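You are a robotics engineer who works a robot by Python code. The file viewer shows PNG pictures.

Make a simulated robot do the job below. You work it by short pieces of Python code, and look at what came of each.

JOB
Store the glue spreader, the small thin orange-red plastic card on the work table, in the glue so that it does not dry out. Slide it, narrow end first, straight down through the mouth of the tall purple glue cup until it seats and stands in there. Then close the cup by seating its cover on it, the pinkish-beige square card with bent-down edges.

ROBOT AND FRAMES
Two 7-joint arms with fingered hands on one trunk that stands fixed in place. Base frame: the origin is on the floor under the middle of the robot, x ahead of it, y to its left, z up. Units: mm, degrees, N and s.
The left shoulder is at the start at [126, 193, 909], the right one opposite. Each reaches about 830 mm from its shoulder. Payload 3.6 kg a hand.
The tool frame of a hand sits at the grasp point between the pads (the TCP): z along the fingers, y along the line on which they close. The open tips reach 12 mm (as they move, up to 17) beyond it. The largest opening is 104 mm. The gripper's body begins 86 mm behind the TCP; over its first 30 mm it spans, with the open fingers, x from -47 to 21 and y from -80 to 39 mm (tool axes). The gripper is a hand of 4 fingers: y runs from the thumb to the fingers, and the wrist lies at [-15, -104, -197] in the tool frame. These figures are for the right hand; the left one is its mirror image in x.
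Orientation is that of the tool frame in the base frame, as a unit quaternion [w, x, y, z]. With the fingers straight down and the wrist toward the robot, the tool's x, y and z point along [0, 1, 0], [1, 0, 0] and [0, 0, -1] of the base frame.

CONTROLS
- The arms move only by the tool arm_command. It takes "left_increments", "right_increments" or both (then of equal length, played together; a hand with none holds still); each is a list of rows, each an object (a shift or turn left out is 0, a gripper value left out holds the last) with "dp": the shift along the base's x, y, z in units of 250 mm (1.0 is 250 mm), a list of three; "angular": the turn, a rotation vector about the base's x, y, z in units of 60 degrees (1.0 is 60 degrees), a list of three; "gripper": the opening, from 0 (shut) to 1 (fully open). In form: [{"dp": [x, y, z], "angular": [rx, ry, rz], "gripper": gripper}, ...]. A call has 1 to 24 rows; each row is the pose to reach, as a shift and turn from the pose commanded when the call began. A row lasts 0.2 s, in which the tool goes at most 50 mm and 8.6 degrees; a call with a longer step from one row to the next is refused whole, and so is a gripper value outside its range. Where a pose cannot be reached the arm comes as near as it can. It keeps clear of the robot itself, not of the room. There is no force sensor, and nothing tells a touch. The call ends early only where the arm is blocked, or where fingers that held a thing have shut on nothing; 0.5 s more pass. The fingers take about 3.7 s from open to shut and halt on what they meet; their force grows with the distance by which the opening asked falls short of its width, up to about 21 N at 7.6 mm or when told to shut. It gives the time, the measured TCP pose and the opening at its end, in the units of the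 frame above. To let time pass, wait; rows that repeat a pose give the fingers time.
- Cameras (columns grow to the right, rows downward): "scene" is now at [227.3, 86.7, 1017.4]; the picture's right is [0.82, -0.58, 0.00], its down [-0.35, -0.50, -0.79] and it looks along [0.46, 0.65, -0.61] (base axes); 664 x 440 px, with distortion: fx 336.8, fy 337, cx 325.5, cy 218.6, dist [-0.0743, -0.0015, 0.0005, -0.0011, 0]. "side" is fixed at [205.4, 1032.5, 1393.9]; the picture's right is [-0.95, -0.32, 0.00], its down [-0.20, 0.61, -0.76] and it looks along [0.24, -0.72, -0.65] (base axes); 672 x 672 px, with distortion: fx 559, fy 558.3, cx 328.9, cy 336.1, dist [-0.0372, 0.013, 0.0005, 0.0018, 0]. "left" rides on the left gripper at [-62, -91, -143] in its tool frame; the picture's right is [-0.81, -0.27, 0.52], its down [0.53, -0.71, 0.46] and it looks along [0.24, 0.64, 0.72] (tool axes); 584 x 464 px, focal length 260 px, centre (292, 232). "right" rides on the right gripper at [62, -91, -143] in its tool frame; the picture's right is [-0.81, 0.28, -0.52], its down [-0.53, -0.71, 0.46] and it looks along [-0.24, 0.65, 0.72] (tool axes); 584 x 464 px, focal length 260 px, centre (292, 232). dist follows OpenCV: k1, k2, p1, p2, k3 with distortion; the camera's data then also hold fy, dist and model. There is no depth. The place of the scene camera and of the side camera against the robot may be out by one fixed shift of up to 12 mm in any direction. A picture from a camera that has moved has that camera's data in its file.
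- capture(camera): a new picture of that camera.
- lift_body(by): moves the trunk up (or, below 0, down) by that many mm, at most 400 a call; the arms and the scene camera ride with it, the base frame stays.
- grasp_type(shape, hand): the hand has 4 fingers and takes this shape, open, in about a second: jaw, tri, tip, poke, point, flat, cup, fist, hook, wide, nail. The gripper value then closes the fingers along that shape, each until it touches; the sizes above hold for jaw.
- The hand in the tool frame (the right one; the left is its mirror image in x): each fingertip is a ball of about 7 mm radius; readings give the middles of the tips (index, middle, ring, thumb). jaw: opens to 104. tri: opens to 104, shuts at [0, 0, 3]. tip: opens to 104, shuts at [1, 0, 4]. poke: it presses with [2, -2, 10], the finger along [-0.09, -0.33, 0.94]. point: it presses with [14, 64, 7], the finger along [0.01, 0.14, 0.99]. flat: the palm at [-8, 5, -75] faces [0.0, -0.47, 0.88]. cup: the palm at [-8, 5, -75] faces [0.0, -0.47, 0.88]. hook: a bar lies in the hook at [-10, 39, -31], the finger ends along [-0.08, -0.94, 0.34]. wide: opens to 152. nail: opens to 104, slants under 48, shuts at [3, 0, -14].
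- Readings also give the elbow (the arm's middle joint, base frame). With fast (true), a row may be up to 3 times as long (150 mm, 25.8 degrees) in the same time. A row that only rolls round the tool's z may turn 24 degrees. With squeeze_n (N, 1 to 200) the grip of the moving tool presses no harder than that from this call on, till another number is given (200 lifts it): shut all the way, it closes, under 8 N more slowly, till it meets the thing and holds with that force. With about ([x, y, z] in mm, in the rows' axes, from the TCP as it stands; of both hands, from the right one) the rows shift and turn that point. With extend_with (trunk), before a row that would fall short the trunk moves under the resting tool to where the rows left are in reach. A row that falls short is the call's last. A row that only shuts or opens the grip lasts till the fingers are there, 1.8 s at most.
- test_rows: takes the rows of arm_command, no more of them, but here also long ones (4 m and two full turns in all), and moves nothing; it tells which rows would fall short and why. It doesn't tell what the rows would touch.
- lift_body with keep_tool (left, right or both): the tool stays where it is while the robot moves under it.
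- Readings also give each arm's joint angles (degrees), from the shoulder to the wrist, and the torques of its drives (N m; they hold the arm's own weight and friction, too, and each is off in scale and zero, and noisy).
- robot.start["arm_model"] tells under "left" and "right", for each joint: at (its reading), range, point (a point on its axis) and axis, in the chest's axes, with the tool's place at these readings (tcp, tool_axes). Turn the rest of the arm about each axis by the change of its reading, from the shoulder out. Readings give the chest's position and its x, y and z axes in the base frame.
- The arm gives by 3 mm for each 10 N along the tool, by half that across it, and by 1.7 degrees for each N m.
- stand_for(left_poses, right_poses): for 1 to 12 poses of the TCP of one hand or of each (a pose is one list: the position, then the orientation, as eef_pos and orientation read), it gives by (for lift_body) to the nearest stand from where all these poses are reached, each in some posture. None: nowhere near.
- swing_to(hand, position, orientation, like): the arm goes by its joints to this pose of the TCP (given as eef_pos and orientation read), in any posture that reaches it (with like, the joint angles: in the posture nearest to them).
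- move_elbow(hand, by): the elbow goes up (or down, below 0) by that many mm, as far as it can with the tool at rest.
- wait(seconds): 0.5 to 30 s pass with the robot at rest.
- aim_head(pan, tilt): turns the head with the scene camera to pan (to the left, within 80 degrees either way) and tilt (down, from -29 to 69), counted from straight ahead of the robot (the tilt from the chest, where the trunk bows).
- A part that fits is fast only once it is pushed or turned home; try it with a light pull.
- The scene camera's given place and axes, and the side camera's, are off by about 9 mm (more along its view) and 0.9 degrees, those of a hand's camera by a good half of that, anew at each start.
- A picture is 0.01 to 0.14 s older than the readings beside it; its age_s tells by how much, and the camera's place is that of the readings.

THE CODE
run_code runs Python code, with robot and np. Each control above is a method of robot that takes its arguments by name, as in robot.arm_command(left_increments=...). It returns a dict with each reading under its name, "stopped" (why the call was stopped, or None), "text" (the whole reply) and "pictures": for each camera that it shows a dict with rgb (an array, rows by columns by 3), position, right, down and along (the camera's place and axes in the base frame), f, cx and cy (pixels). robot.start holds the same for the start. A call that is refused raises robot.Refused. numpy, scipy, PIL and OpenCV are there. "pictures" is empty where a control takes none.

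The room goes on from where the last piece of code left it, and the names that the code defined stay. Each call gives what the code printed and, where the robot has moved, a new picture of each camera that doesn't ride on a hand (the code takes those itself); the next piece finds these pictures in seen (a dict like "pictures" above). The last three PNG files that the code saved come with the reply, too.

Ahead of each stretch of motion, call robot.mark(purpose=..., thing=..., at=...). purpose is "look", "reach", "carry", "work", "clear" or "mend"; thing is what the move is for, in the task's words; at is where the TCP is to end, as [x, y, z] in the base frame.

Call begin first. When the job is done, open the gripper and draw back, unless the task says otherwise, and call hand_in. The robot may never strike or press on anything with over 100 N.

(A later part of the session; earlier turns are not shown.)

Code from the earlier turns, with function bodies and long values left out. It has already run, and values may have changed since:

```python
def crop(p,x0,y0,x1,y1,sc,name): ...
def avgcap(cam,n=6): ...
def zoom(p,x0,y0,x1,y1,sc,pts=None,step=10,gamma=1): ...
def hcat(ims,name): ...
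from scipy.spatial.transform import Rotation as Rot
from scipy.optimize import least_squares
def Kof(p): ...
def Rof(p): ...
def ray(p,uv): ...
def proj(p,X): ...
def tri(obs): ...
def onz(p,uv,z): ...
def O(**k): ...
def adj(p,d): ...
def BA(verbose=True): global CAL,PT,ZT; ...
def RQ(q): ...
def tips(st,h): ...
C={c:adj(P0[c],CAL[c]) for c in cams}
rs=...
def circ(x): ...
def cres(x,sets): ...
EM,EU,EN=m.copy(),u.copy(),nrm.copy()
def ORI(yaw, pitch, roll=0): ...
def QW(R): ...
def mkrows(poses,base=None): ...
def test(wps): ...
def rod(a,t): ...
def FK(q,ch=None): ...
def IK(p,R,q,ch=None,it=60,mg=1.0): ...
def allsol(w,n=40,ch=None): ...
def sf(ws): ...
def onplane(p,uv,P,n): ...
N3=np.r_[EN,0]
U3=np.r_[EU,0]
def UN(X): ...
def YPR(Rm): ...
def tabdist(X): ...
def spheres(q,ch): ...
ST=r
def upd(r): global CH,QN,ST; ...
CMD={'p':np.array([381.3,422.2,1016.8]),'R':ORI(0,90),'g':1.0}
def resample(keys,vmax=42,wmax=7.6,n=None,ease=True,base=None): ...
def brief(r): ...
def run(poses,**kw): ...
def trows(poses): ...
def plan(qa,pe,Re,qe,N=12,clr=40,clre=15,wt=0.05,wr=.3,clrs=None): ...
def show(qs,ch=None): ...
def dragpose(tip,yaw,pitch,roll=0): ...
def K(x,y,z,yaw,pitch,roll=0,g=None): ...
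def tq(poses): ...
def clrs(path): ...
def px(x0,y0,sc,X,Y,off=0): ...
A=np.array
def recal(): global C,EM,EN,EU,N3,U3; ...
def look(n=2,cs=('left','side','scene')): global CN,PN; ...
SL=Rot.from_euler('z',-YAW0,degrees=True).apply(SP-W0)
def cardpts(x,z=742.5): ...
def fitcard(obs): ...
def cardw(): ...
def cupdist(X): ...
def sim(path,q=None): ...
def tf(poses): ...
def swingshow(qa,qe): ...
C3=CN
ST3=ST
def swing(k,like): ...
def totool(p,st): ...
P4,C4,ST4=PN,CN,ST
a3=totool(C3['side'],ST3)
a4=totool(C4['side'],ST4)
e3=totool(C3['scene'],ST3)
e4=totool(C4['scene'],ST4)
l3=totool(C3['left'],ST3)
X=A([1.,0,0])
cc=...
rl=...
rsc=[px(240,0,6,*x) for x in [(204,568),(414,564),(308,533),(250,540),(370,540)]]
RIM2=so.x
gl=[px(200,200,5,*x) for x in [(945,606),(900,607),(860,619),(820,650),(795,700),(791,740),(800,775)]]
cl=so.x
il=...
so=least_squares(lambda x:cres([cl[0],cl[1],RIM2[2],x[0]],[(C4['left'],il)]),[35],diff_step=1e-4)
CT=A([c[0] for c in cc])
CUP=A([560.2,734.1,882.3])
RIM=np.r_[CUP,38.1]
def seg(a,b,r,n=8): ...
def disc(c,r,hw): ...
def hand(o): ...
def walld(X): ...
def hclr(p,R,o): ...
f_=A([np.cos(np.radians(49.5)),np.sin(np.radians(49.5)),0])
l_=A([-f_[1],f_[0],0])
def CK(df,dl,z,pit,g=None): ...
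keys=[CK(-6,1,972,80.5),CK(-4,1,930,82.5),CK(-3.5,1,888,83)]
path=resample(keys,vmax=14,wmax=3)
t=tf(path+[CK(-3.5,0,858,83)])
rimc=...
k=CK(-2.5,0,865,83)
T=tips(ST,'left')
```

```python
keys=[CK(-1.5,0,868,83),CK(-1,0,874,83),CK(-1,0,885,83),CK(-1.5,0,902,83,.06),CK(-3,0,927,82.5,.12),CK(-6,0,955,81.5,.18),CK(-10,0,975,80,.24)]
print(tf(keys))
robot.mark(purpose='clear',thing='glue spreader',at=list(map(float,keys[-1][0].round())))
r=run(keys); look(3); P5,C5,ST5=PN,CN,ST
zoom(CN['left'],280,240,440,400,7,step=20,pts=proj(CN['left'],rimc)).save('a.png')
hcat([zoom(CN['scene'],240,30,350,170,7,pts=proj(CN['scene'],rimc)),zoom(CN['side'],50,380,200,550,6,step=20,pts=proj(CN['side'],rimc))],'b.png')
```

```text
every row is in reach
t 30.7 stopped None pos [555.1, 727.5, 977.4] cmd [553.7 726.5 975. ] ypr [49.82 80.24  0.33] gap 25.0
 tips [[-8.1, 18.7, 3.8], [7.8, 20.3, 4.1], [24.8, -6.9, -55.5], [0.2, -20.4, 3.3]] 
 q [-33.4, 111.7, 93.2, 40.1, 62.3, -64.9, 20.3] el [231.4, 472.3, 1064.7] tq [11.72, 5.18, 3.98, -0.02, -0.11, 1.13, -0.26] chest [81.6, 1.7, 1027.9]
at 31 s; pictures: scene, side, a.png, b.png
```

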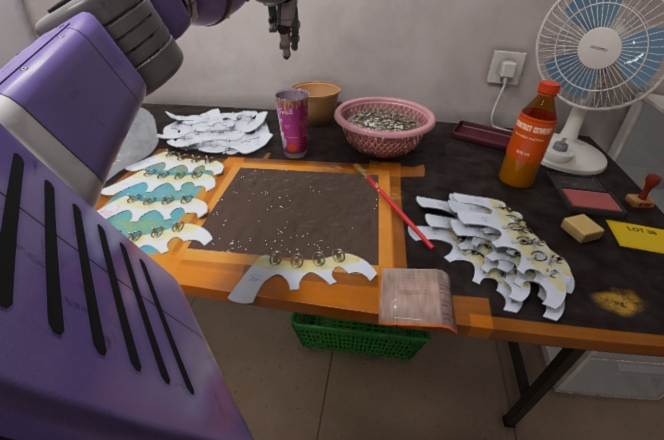

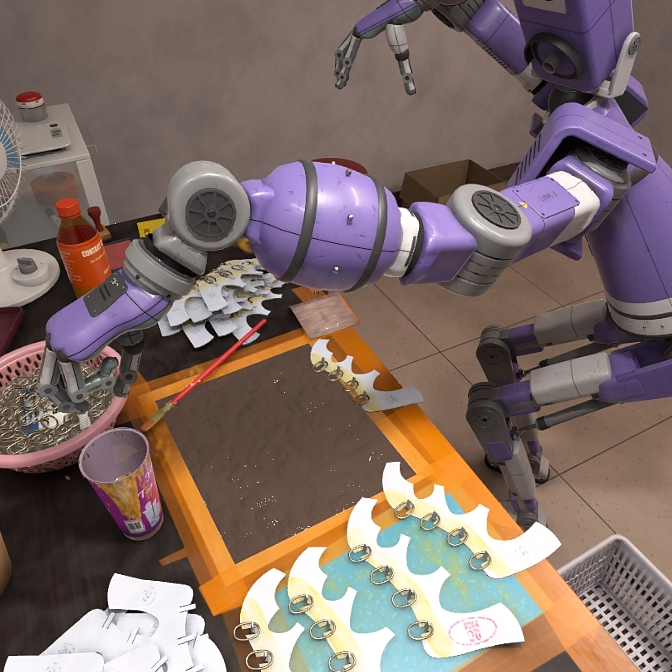

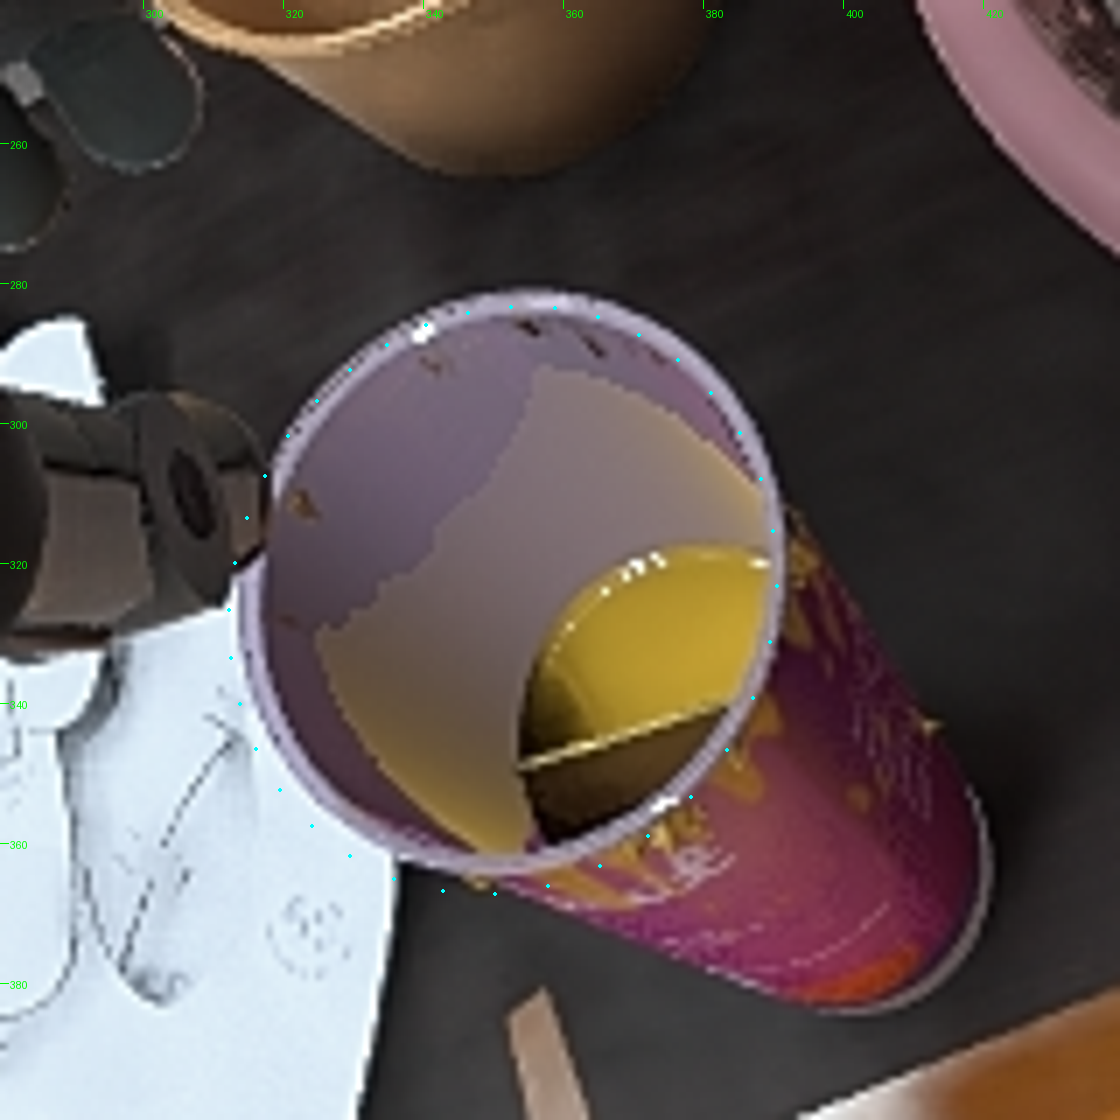

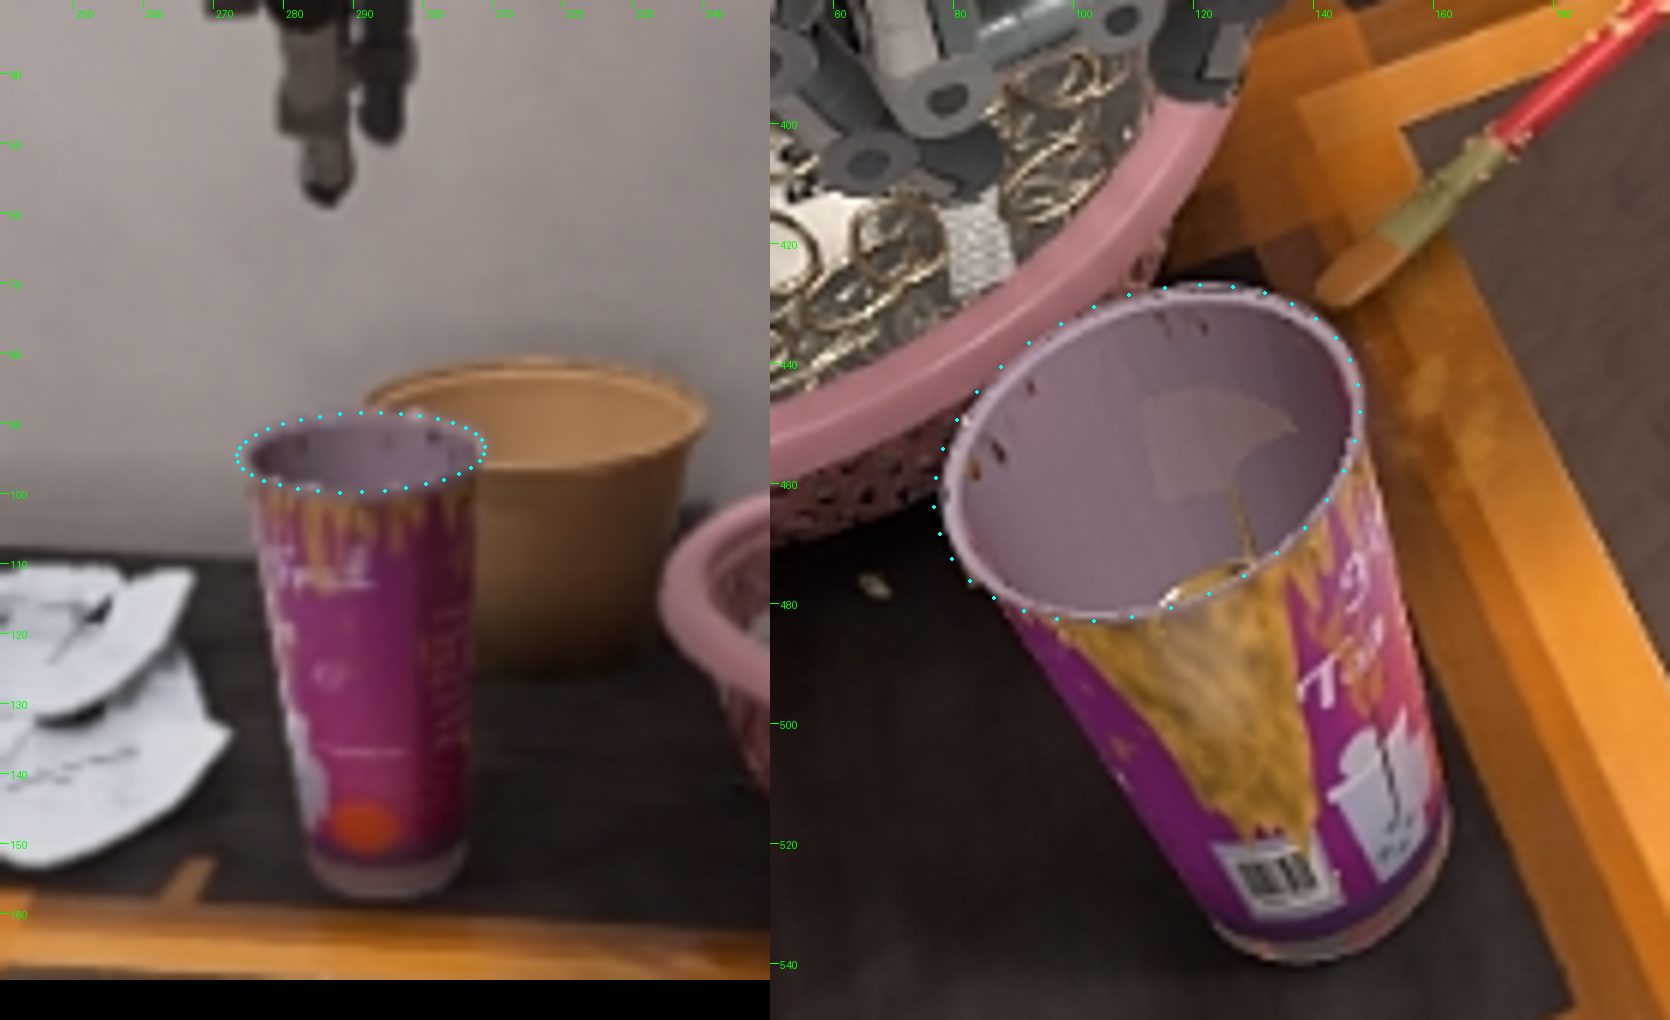

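```python
rl=[px(280,240,7,*x) for x in [(540,289),(660,325),(745,420),(785,560),(765,690),(690,805),(590,862),(500,875),(400,855),(300,775),(245,670),(310,410),(400,330)]]
so=least_squares(lambda x:cres([x[0],x[1],CUP[2],38.1],[(C5['left'],rl)]),RIM[:2],diff_step=1e-4);print(so.x,abs(so.fun).max())
rs5=[px(50,380,6,*x,770) for x in [(942,490),(962,418),(1020,355),(1100,305),(1205,281),(1290,298),(1345,345),(1366,410),(1345,490),(1290,552),(1200,605),(1110,621),(1020,605),(962,560)]]
so2=least_squares(lambda x:cres([x[0],x[1],CUP[2],38.1],[(C5['side'],rs5)]),RIM[:2],diff_step=1e-4);print(so2.x,abs(so2.fun).max())
Lc=dict(C5['left']); Lc['position']=Lc['position']+np.r_[so2.x-so.x,0]
o,d1=ray(C5['side'],px(50,380,6,1232,490,770)); _,d2=ray(C5['side'],px(50,380,6,1252,565,770)); nn=np.cross(d1,d2)
e1=onplane(Lc,px(280,240,7,518,768),o,nn);e2=onplane(Lc,px(280,240,7,725,708),o,nn)
o2,d3=ray(Lc,px(280,240,7,518,768));_,d4=ray(Lc,px(280,240,7,725,708)); e3_=onplane(C5['side'],px(50,380,6,1232,490,770),o2,np.cross(d3,d4))
c0=np.r_[so2.x,ZT]
for e in (e1,e2,e3_): print(e,(e-c0)@f_,(e-c0)@l_,e[2]-ZT)
print(np.linalg.norm(e1-e3_))
hcat([zoom(C5['side'],95,430,155,490,12,gamma=.8),zoom(C5['scene'],365,255,470,340,9)],'a.png')
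zoom(C5['left'],0,0,584,464,2,step=40).save('b.png')
```

```text
[562.61 733.38] 1.072765057356741
[558.89 733.58] 0.6612685959896203
[539.8  742.43 837.61] -5.675368976956544 20.26354388072327 96.99895318258802
[561.14 721.49 829.98] -7.736686923107714 -9.565905198138179 89.37188441401804
[577.76 705.18 824.05] -9.341493729129486 -32.789155638962725 83.43394946679143
54.882043719546026
at 31 s; pictures: a.png, b.png
```

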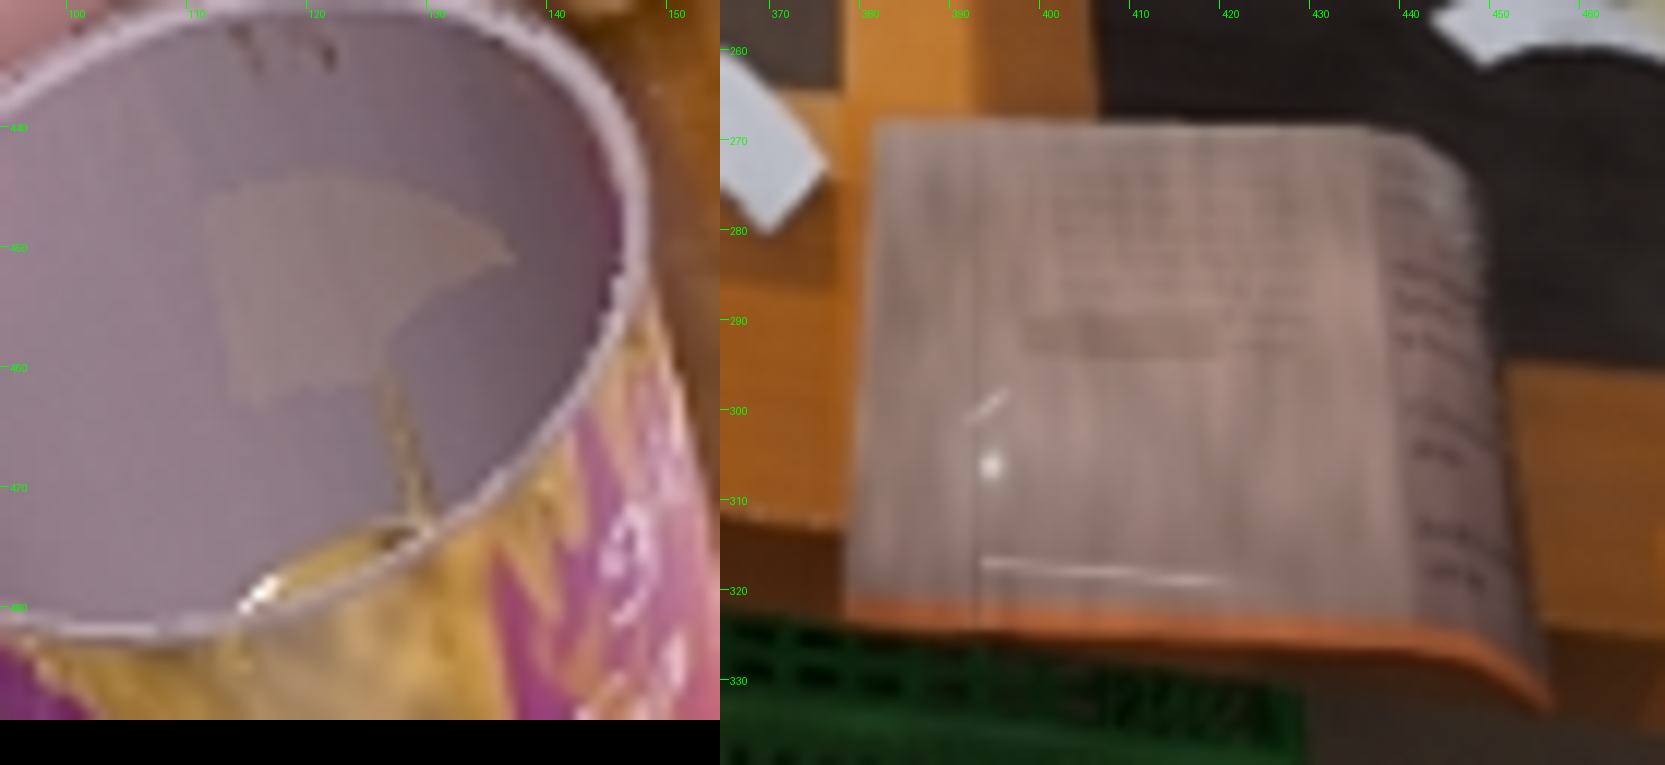

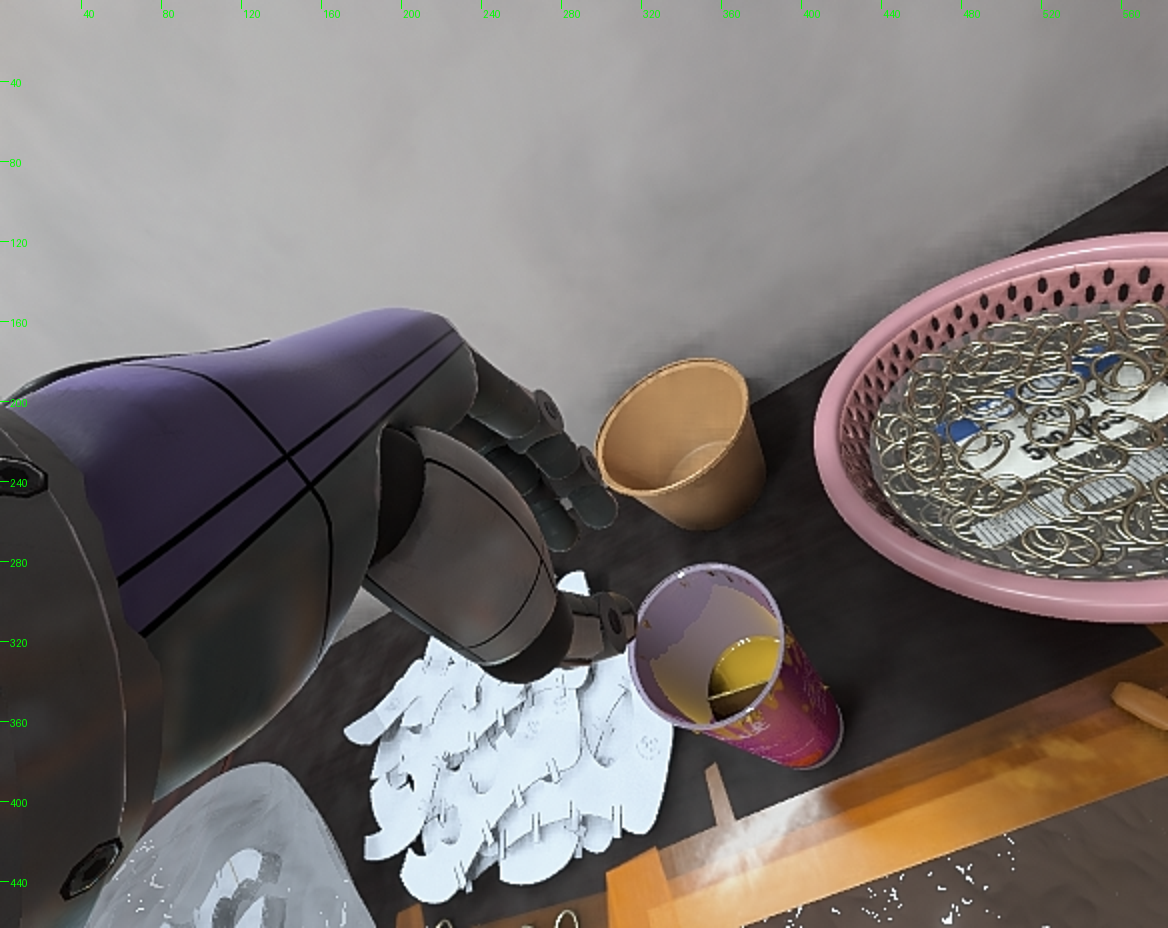

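```python
def lined(p,a,b,uv):
    A_,B_=proj(p,[a,b]); d=(B_-A_)/np.linalg.norm(B_-A_); v=A(uv)-A_; return d[0]*v[1]-d[1]*v[0]
B0=Rot.from_matrix(A([[0,0,-1],l_,f_]).T)
def cpose(x): return (Rot.from_rotvec(np.radians(x[3]*f_+x[4]*l_+[0,0,x[5]]))*B0).apply(SL)+c0+x[0]*f_+x[1]*l_+[0,0,x[2]]
def f(x,w):
    X=cpose(x); b=(X[0]+X[1])/2-c0
    return np.r_[proj(Lc,X[3])[0]-px(280,240,7,518,768),lined(Lc,X[3],X[2],px(280,240,7,725,708)),lined(Lc,X[3],X[0],px(280,240,7,546,843)),
      proj(C5['side'],X[2])[0]-px(95,430,12,383,370),lined(C5['side'],X[2],X[3],px(95,430,12,420,515)),w*b@l_,.1*w*b@f_]
for w in (0.01,1):
    so=least_squares(f,[-5,0,92,0,0,0],args=(w,)); X=cpose(so.x); print(so.x,so.fun); print(np.c_[(X-c0)@f_,(X-c0)@l_,X[:,2]-ZT])
S5=C5['scene']
for XY in [(843,624),(900,626),(975,628),(1100,633),(1250,640),(1400,649),(1450,654),(1485,663),(1520,685),(1555,714)]:
    print('near',UN(onplane(S5,px(365,255,9,*XY,720),PT['c2'],N3)))
for XY in [(876,119),(975,119),(1100,121),(1250,124),(1370,127),(1410,134),(1445,155),(1470,185)]:
    print('far',UN(onplane(S5,px(365,255,9,*XY,720),PT['c1'],N3)))
for n in ['c1','c2','c3']: print(n,UN(PT[n]))
print(tri([(S5,px(365,255,9,991,465,720)),(C['scene'],O(SA=(234,807))['scene']),(C['left'],O(LA=(762,477))['left']),(C['right'],O(RA=(350,937))['right']),(C['side'],O(DA=(1035,642))['side'])]))
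hcat([zoom(C5['side'],280,280,365,345,11,gamma=.8),zoom(C['left'],400,195,510,285,7,gamma=.8)],'a.png')
zoom(C['right'],25,200,160,315,9,gamma=.8).save('b.png')
```

```text
[-7.62 -3.91 92.66  7.23 96.33  4.93] [ 0.16  0.12  0.61  0.    0.4   0.11  0.19 -0.02 -0.1 ]
[[-96.28  19.07 105.76]
 [-96.3  -23.77  99.94]
 [ -9.95 -28.36  89.6 ]
 [ -5.29  20.54  95.72]]
[-7.93 -1.89 93.71  1.21  9.78 -3.55] [-1.35  1.84  0.76  2.88  0.24  0.15  0.48  0.46 -2.3 ]
[[-21.78  22.04   5.41]
 [-24.29 -21.11   6.11]
 [ -9.76 -26.49  91.8 ]
 [ -6.11  22.72  95.61]]
near [155.92 -17.61   0.29]
near [163.98 -17.61   1.69]
near [174.49 -17.61   3.64]
near [191.86 -17.61   6.4 ]
near [212.45 -17.61   9.36]
near [232.89 -17.61  11.73]
near [239.76 -17.61  12.03]
near [244.86 -17.61  10.96]
near [250.73 -17.61   6.85]
near [257.09 -17.61   1.01]
far [156.24  82.03   1.82]
far [172.53  82.03   4.64]
far [192.89  82.03   7.66]
far [217.02  82.03  11.06]
far [236.11  82.03  13.58]
far [242.73  82.03  13.03]
far [249.29  82.03   9.11]
far [254.81  82.03   2.77]
c1 [156.3   82.03   1.8 ]
c2 [155.69 -17.61   1.09]
c3 [255.53 -17.76   3.35]
(array([455.99, 281.01, 724.22]), [3.4, 2.4, 0.8, 2.4, 7.4])
at 31 s; pictures: a.png, b.png
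```

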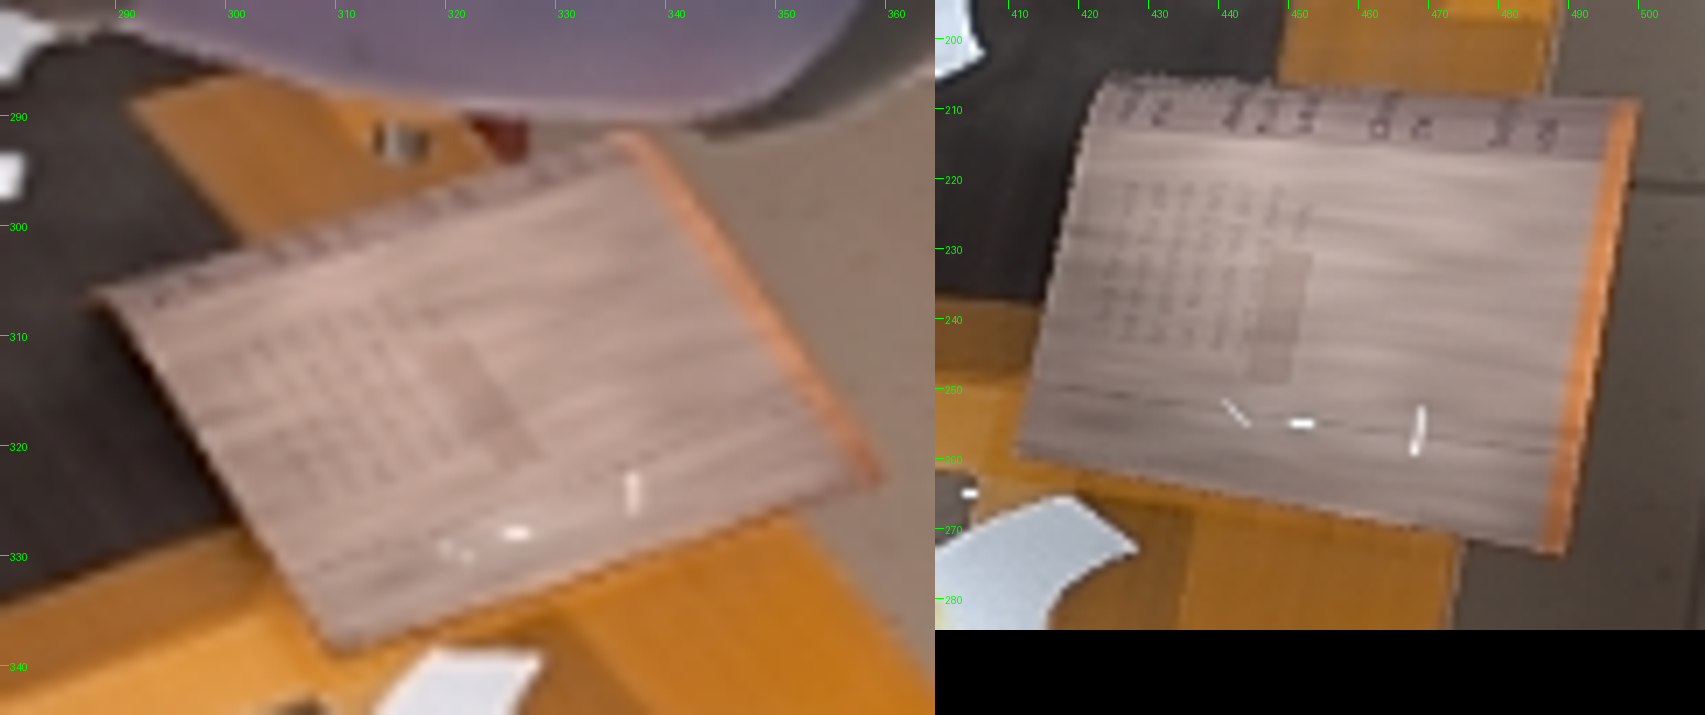

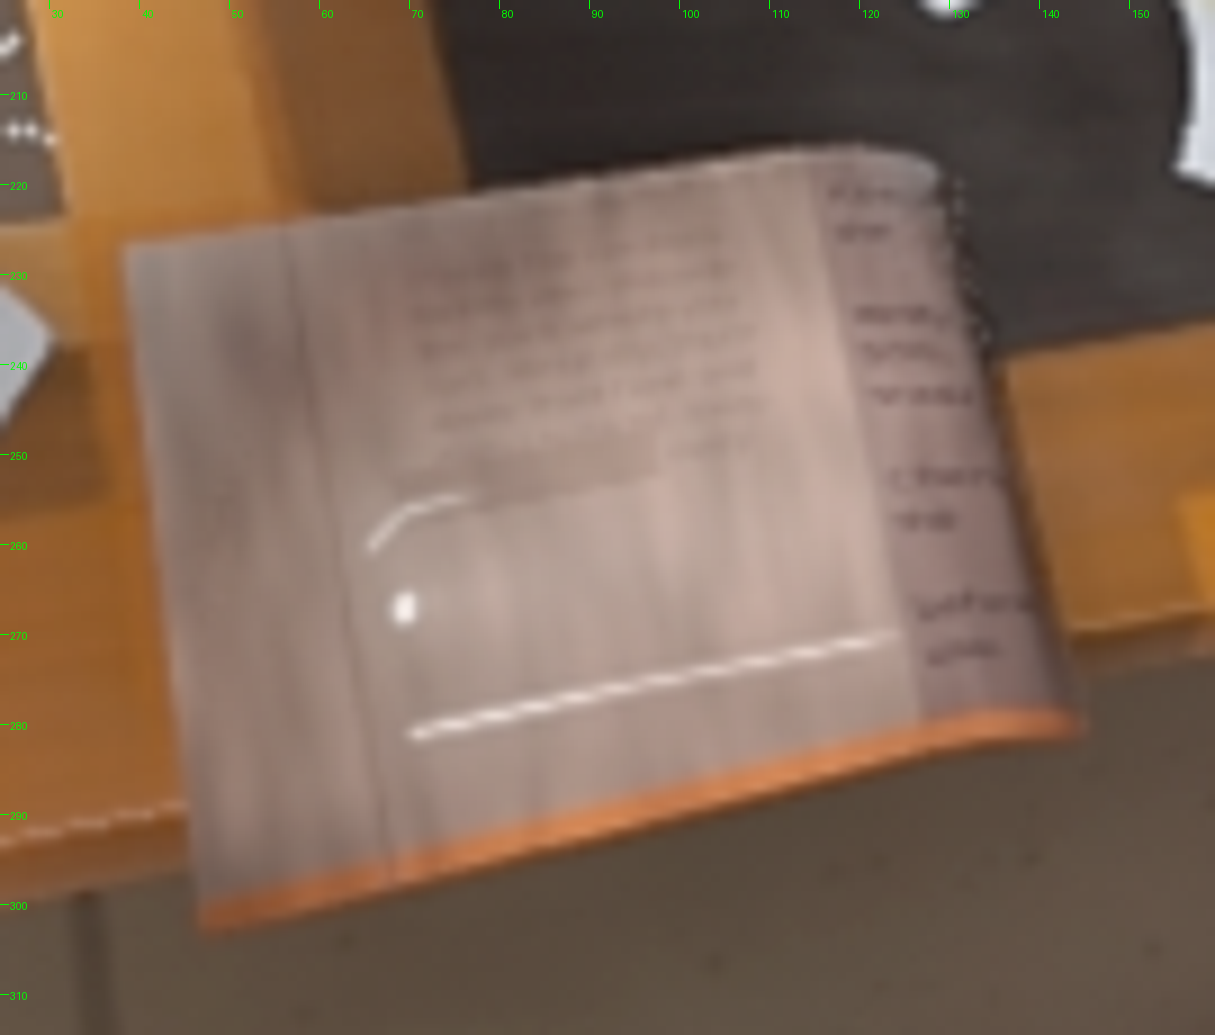

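```python
CUP=A([559.3,733.7,882.3]); RIM=np.r_[CUP,38.1]; rimc=circ(RIM)[::40]
YN=np.degrees(np.arctan2(EN[1],EN[0])); print(YN)
def W(u,n,h): return np.r_[EM+EU*u+EN*n,ZT+h]
RG=Rot.from_rotvec(np.radians(-8)*N3)*ORI(YN-.3,81)
# middle fingertip (tool) at an opening of about 120 mm
MT=A([10.7,67,1.5]); pg=W(214,82+7+7,8.3)-RG.apply(MT); print(pg,UN(pg),UN(pg+RG.apply([0,-67,-1])))
keys=[K(520,620,945,48,80,0,.9),(A([495,430,865.]),Rot.from_rotvec(np.radians(-4)*N3)*ORI(46,81),.82),(pg+[-2,50,62],RG,.8),(pg+[0,0,24],RG,.8)]
path=resample(keys,base={**CMD,'g':1.0}); t=tf(path+[(pg,RG)]); print(len(path),t)
back=[(pg+[0,0,40],RG,None),K(490,420,870,46,81),K(520,600,915,47,81),K(556,730,905,47,81),K(556,730,880,47,81)]
print(tf(path[::2]+[(pg,RG)]+back))
if t.startswith('every'):
    robot.mark(purpose='reach',thing='cover',at=list(map(float,pg.round())))
    r=robot.grasp_type(shape='wide',hand='left'); upd(r); brief(r); CMD['g']=1.0
    r=run(path); look(3); T=tips(ST,'left'); print([UN(x) for x in T])
    prof=[(156,1.4),(174,4.2),(206,9.0),(238,12.8),(244,12.0),(250,8),(256,2)]
    COV=A([W(u_,n_,h) for n_ in(-17.6,82) for u_,h in prof])
    zoom(CN['left'],190,140,450,440,4,step=20,pts=proj(CN['left'],np.r_[T,COV])).save('a.png')
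    hcat([zoom(CN['scene'],360,210,490,350,6,pts=proj(CN['scene'],np.r_[T,COV])),zoom(CN['side'],265,240,385,360,7,step=20,pts=proj(CN['side'],np.r_[T,COV]))],'b.png')
```

```text
45.190145143939255
[486.74 248.62 741.44] [225.5   29.54   0.83] [226.48 -36.8   -8.62]
13 every row is in reach
every row is in reach
t 31.6 stopped None pos [555.3, 727.4, 977.0] cmd [553.7 726.5 975. ] ypr [49.75 80.23  0.4 ] gap 148.0
 tips [[-5.7, 80.3, -14.0], [11.4, 79.8, -10.0], [27.7, 79.1, -13.9], [0.6, -82.2, -14.1]] 
 q [-33.5, 111.7, 93.2, 40.1, 62.4, -64.9, 20.3] el [231.4, 472.3, 1064.7] tq [12.51, 4.97, 4.09, 0.85, -0.24, 1.13, -0.21] chest [81.5, 1.7, 1027.9]
t 34.7 stopped None pos [483.8, 247.9, 763.5] cmd [486.7 248.6 765.4] ypr [  4.11  78.09 -41.47] gap 123.7
 tips [[-6.3, 66.6, -3.1], [10.0, 68.4, -1.3], [27.4, 68.9, -5.7], [-0.7, -68.5, -2.7]] 
 q [-44.8, 121.6, 63.1, 136.9, 37.2, -96.5, 131.3] el [283.8, 446.7, 1028.2] tq [12.38, -0.91, 5.91, -0.07, -0.59, 0.08, -0.26] chest [81.5, 1.8, 1027.7]
[array([228.58,  92.24,  37.08]), array([212.65,  94.36,  33.37]), array([194.8 ,  94.23,  35.37]), array([225.45, -41.14,  15.03])]
at 35 s; pictures: scene, side, a.png, b.png
```

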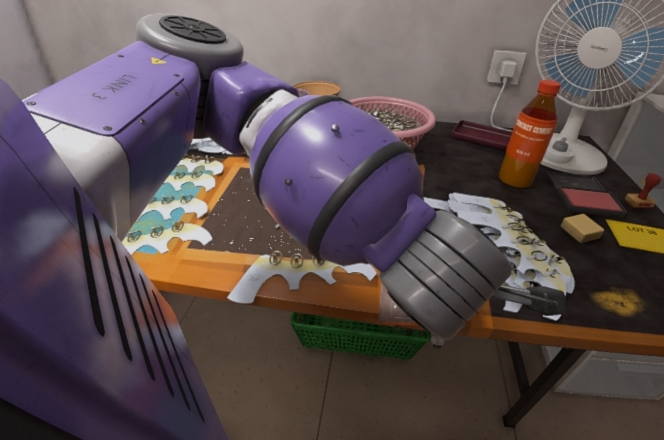

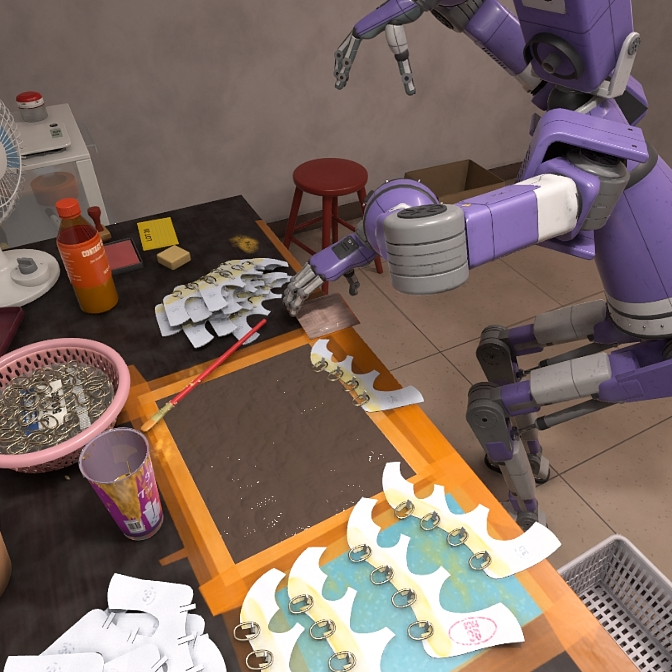

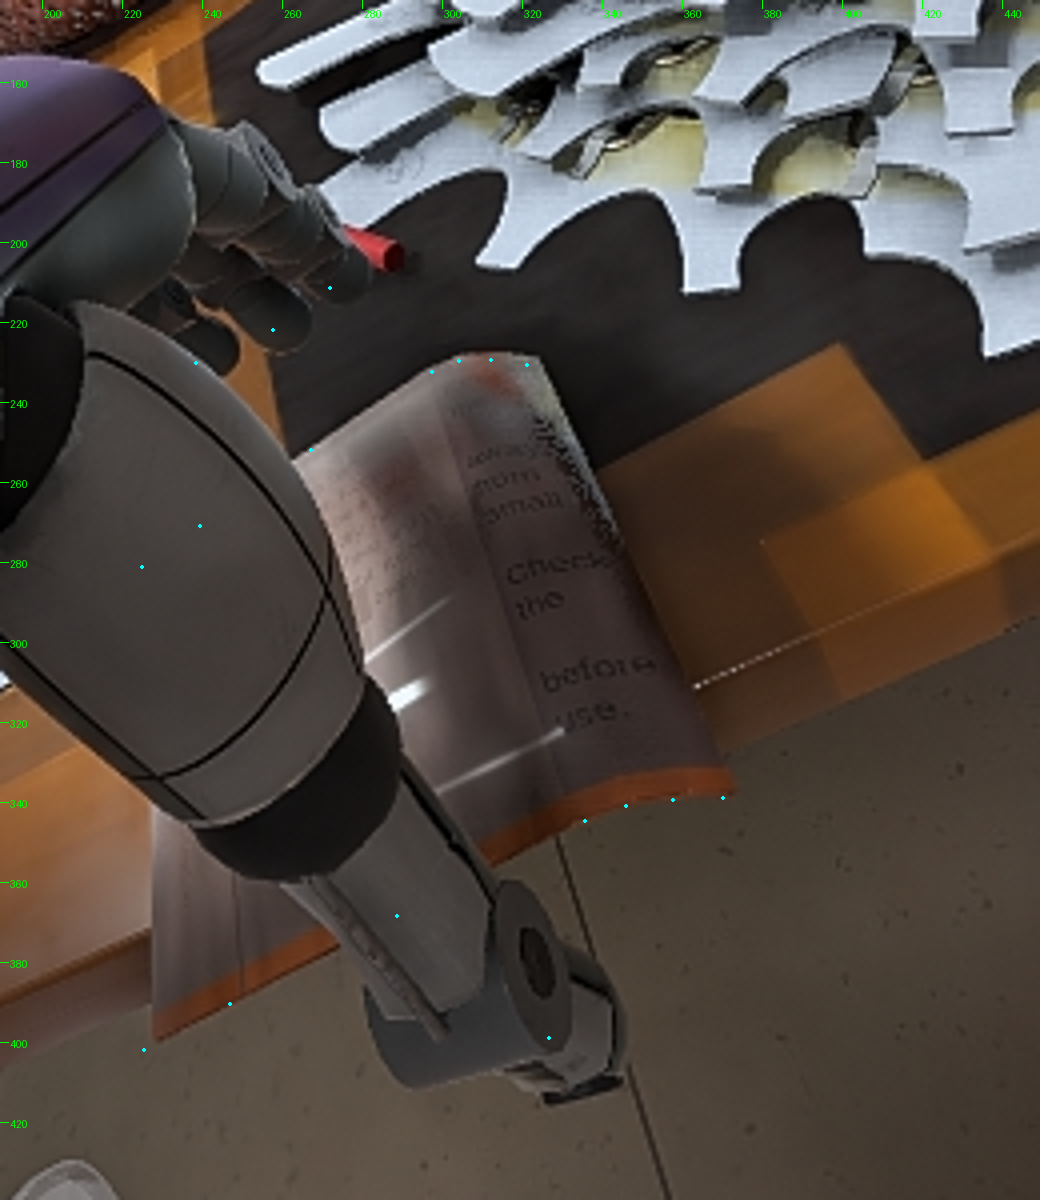

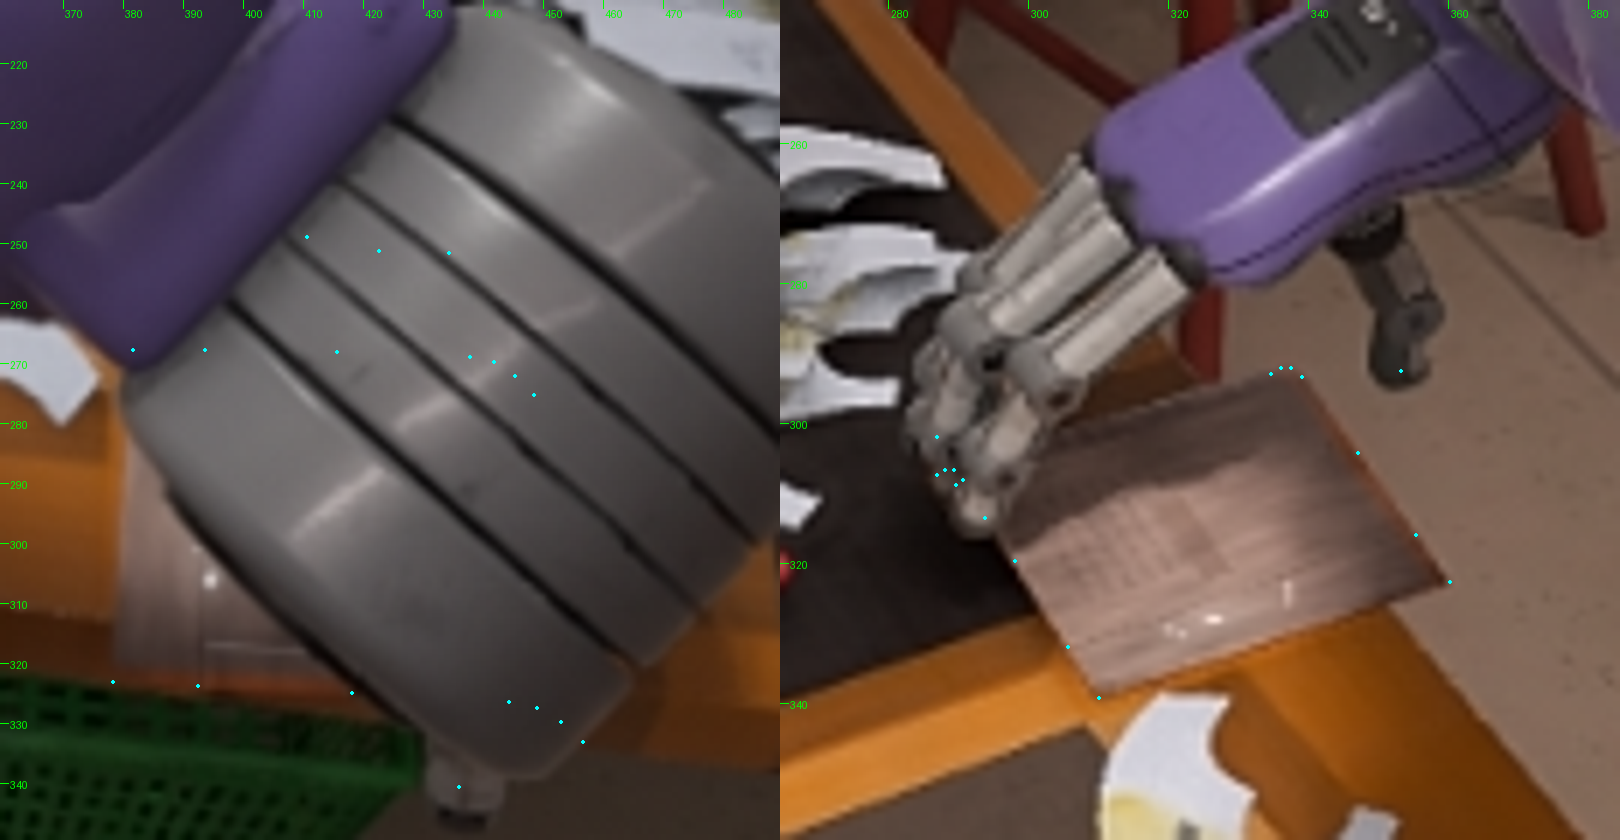

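```python
pg=W(225,30.3,5.3)
r=run(resample([(pg,RG,.76)],vmax=8)); T=tips(ST,'left'); print(UN(ST['left_eef_pos']),[UN(x) for x in T])
err=UN(ST['left_eef_pos'])-A([224.5,29.7,4.8]); print(err)
if abs(err[1])<1.8 and abs(err[2])<1.3:
    r=run([(pg,RG,.6),(pg,RG,0.),(pg,RG,0.)],squeeze_n=6)
look(3); T=tips(ST,'left'); print([UN(x) for x in T])
zoom(CN['left'],190,140,450,440,4,step=20,pts=proj(CN['left'],np.r_[T,COV])).save('a.png')
zoom(CN['side'],265,250,385,360,9,step=20,pts=proj(CN['side'],np.r_[T,COV])).save('b.png')
```

```text
t 36.0 stopped None pos [485.3, 250.3, 744.6] cmd [486.9 249.5 745.9] ypr [  3.86  78.24 -41.73] gap 117.2
 tips [[-6.0, 59.4, 1.0], [11.3, 61.9, 1.0], [27.4, 65.5, -3.5], [0.2, -54.8, 0.7]] 
 q [-47.2, 122.2, 61.3, 135.3, 34.1, -94.9, 132.6] el [286.6, 442.3, 1020.9] tq [12.61, -0.64, 5.76, -0.39, -0.64, -0.05, -0.19] chest [81.5, 1.7, 1027.8]
[223.3   29.71   3.99] [array([228.35,  88.54,  12.85]), array([211.17,  91.08,  10.89]), array([194.55,  94.  ,  13.66]), array([224.14, -24.33,  -5.06])]
[-1.2   0.01 -0.81]
t 37.3 stopped None pos [485.4, 249.7, 745.6] cmd [486.9 249.5 745.9] ypr [  3.61  78.14 -41.97] gap 98.2
 tips [[-5.8, 57.0, 3.2], [11.4, 56.7, 4.1], [26.7, 56.2, 0.2], [-0.1, -56.5, 2.9]] 
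 q [-47.1, 122.1, 61.3, 135.4, 34.1, -95.0, 132.6] el [286.9, 442.2, 1022.3] tq [11.23, -0.13, 5.23, -0.35, -0.46, 0.05, -0.16] chest [81.4, 1.7, 1027.8]
[array([228.98,  86.15,  11.36]), array([212.07,  86.06,   8.07]), array([196.39,  85.02,   9.71]), array([225.27, -26.03,  -6.47])]
at 37 s; pictures: scene, side, a.png, b.png
```

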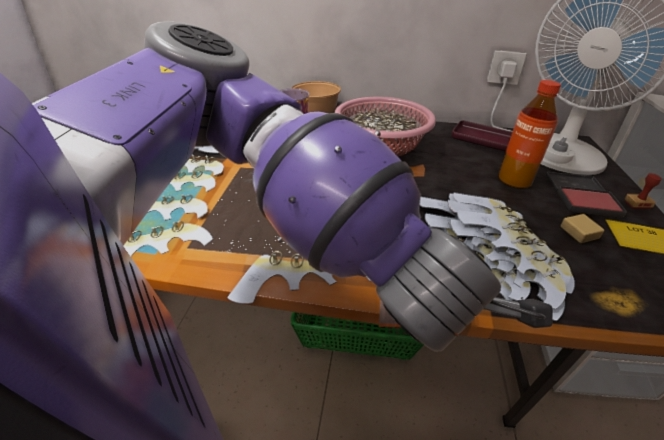

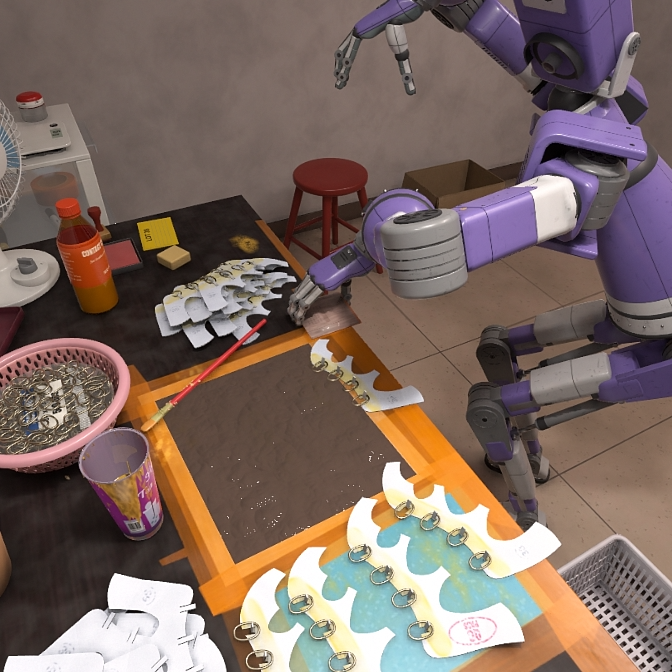

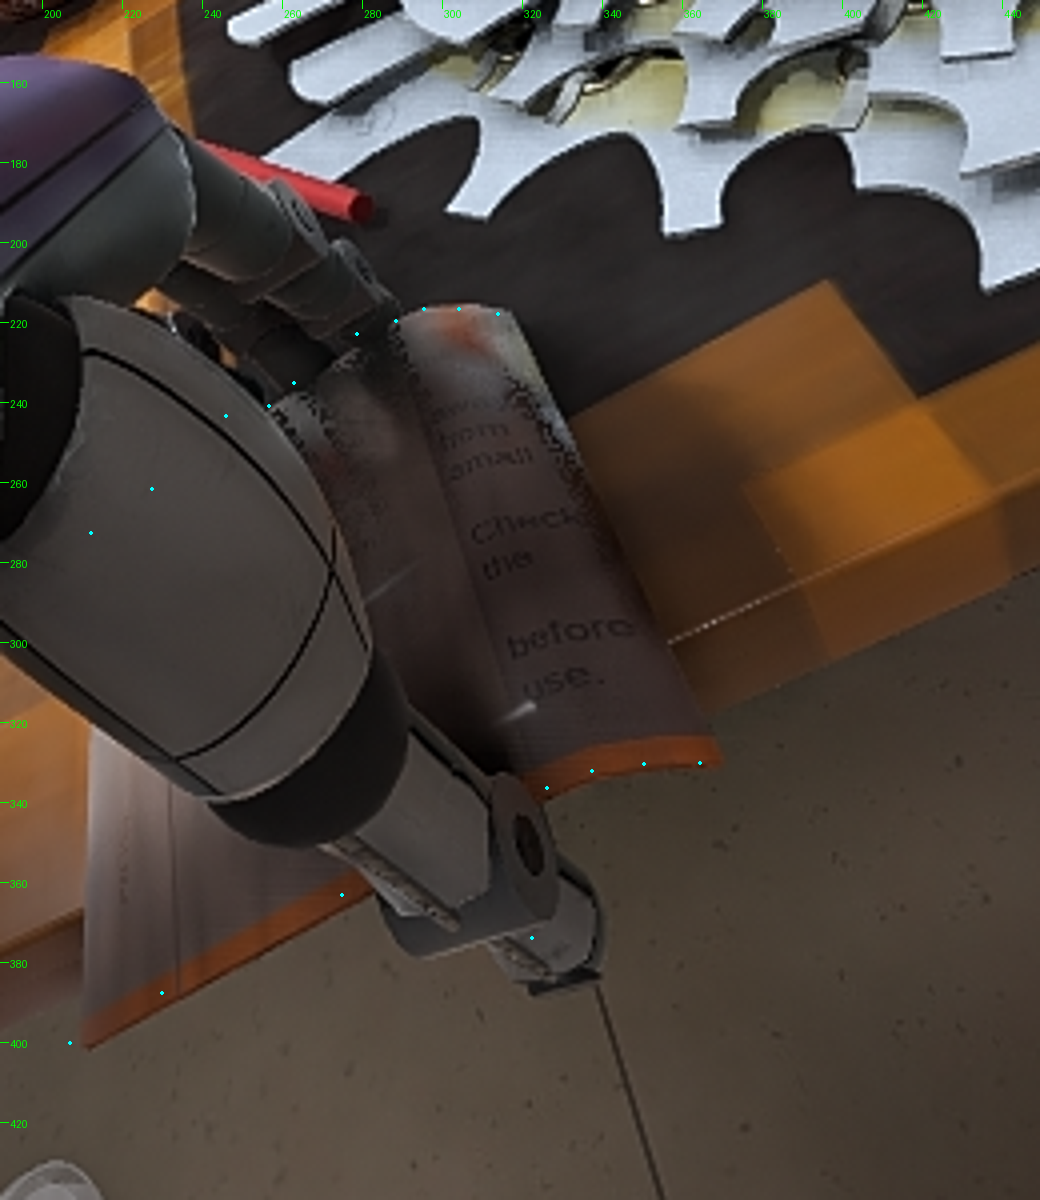

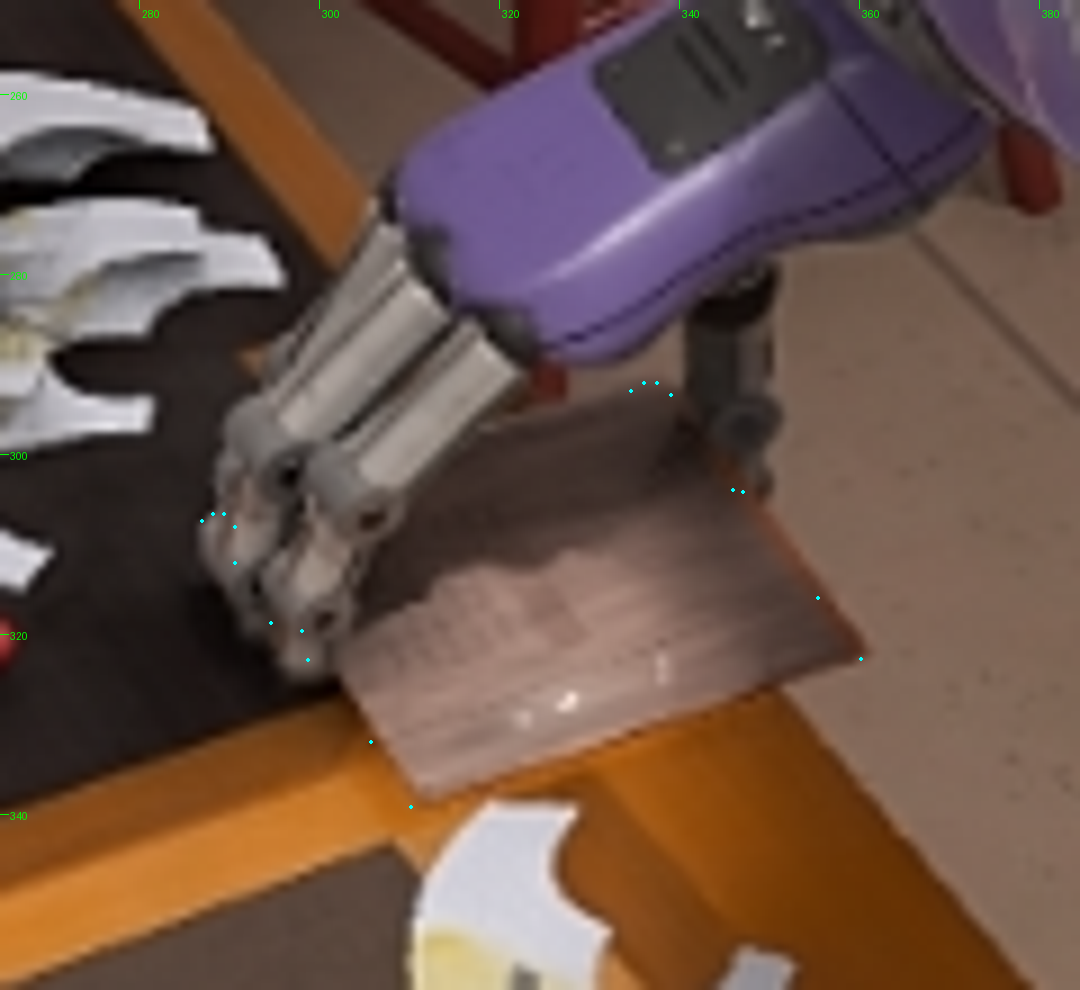

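```python
PG,CG,STG=PN,CN,ST
Rg=RQ(ST['left_orientation']); COVT=Rg.inv().apply(COV+U3*1.2-N3*1.5-A(ST['left_eef_pos']))
def covw(): return A(ST['left_eef_pos'])+RQ(ST['left_orientation']).apply(COVT)
robot.mark(purpose='carry',thing='cover',at=[573,716,877])
keys=[(pg+[0,0,4],RG,None),(pg+[0,0,12],RG,None),(pg+[0,3,23],RG,None),(pg+[1,10,35],RG,None),(pg+[2,22,47],RG,None)]
r=run(keys); look(3); T=tips(ST,'left')
zoom(CN['left'],190,140,450,440,4,step=20,pts=proj(CN['left'],np.r_[T,covw()])).save('a.png')
zoom(CN['side'],245,225,375,345,8,step=20,pts=proj(CN['side'],np.r_[T,covw()])).save('b.png')
```

```text
t 38.8 stopped None pos [487.1, 272.2, 794.0] cmd [488.9 271.5 792.9] ypr [  3.61  78.14 -41.97] gap 95.8
 tips [[-5.8, 57.0, 3.2], [11.4, 56.7, 4.1], [26.7, 56.2, 0.2], [0.1, -56.6, 2.1]] 
 q [-39.3, 115.5, 63.5, 137.5, 40.3, -94.1, 124.5] el [256.6, 463.1, 1039.1] tq [11.92, 1.8, 5.68, -0.73, -0.67, -0.04, -0.23] chest [81.6, 1.6, 1027.8]
at 39 s; pictures: scene, side, a.png, b.png
```

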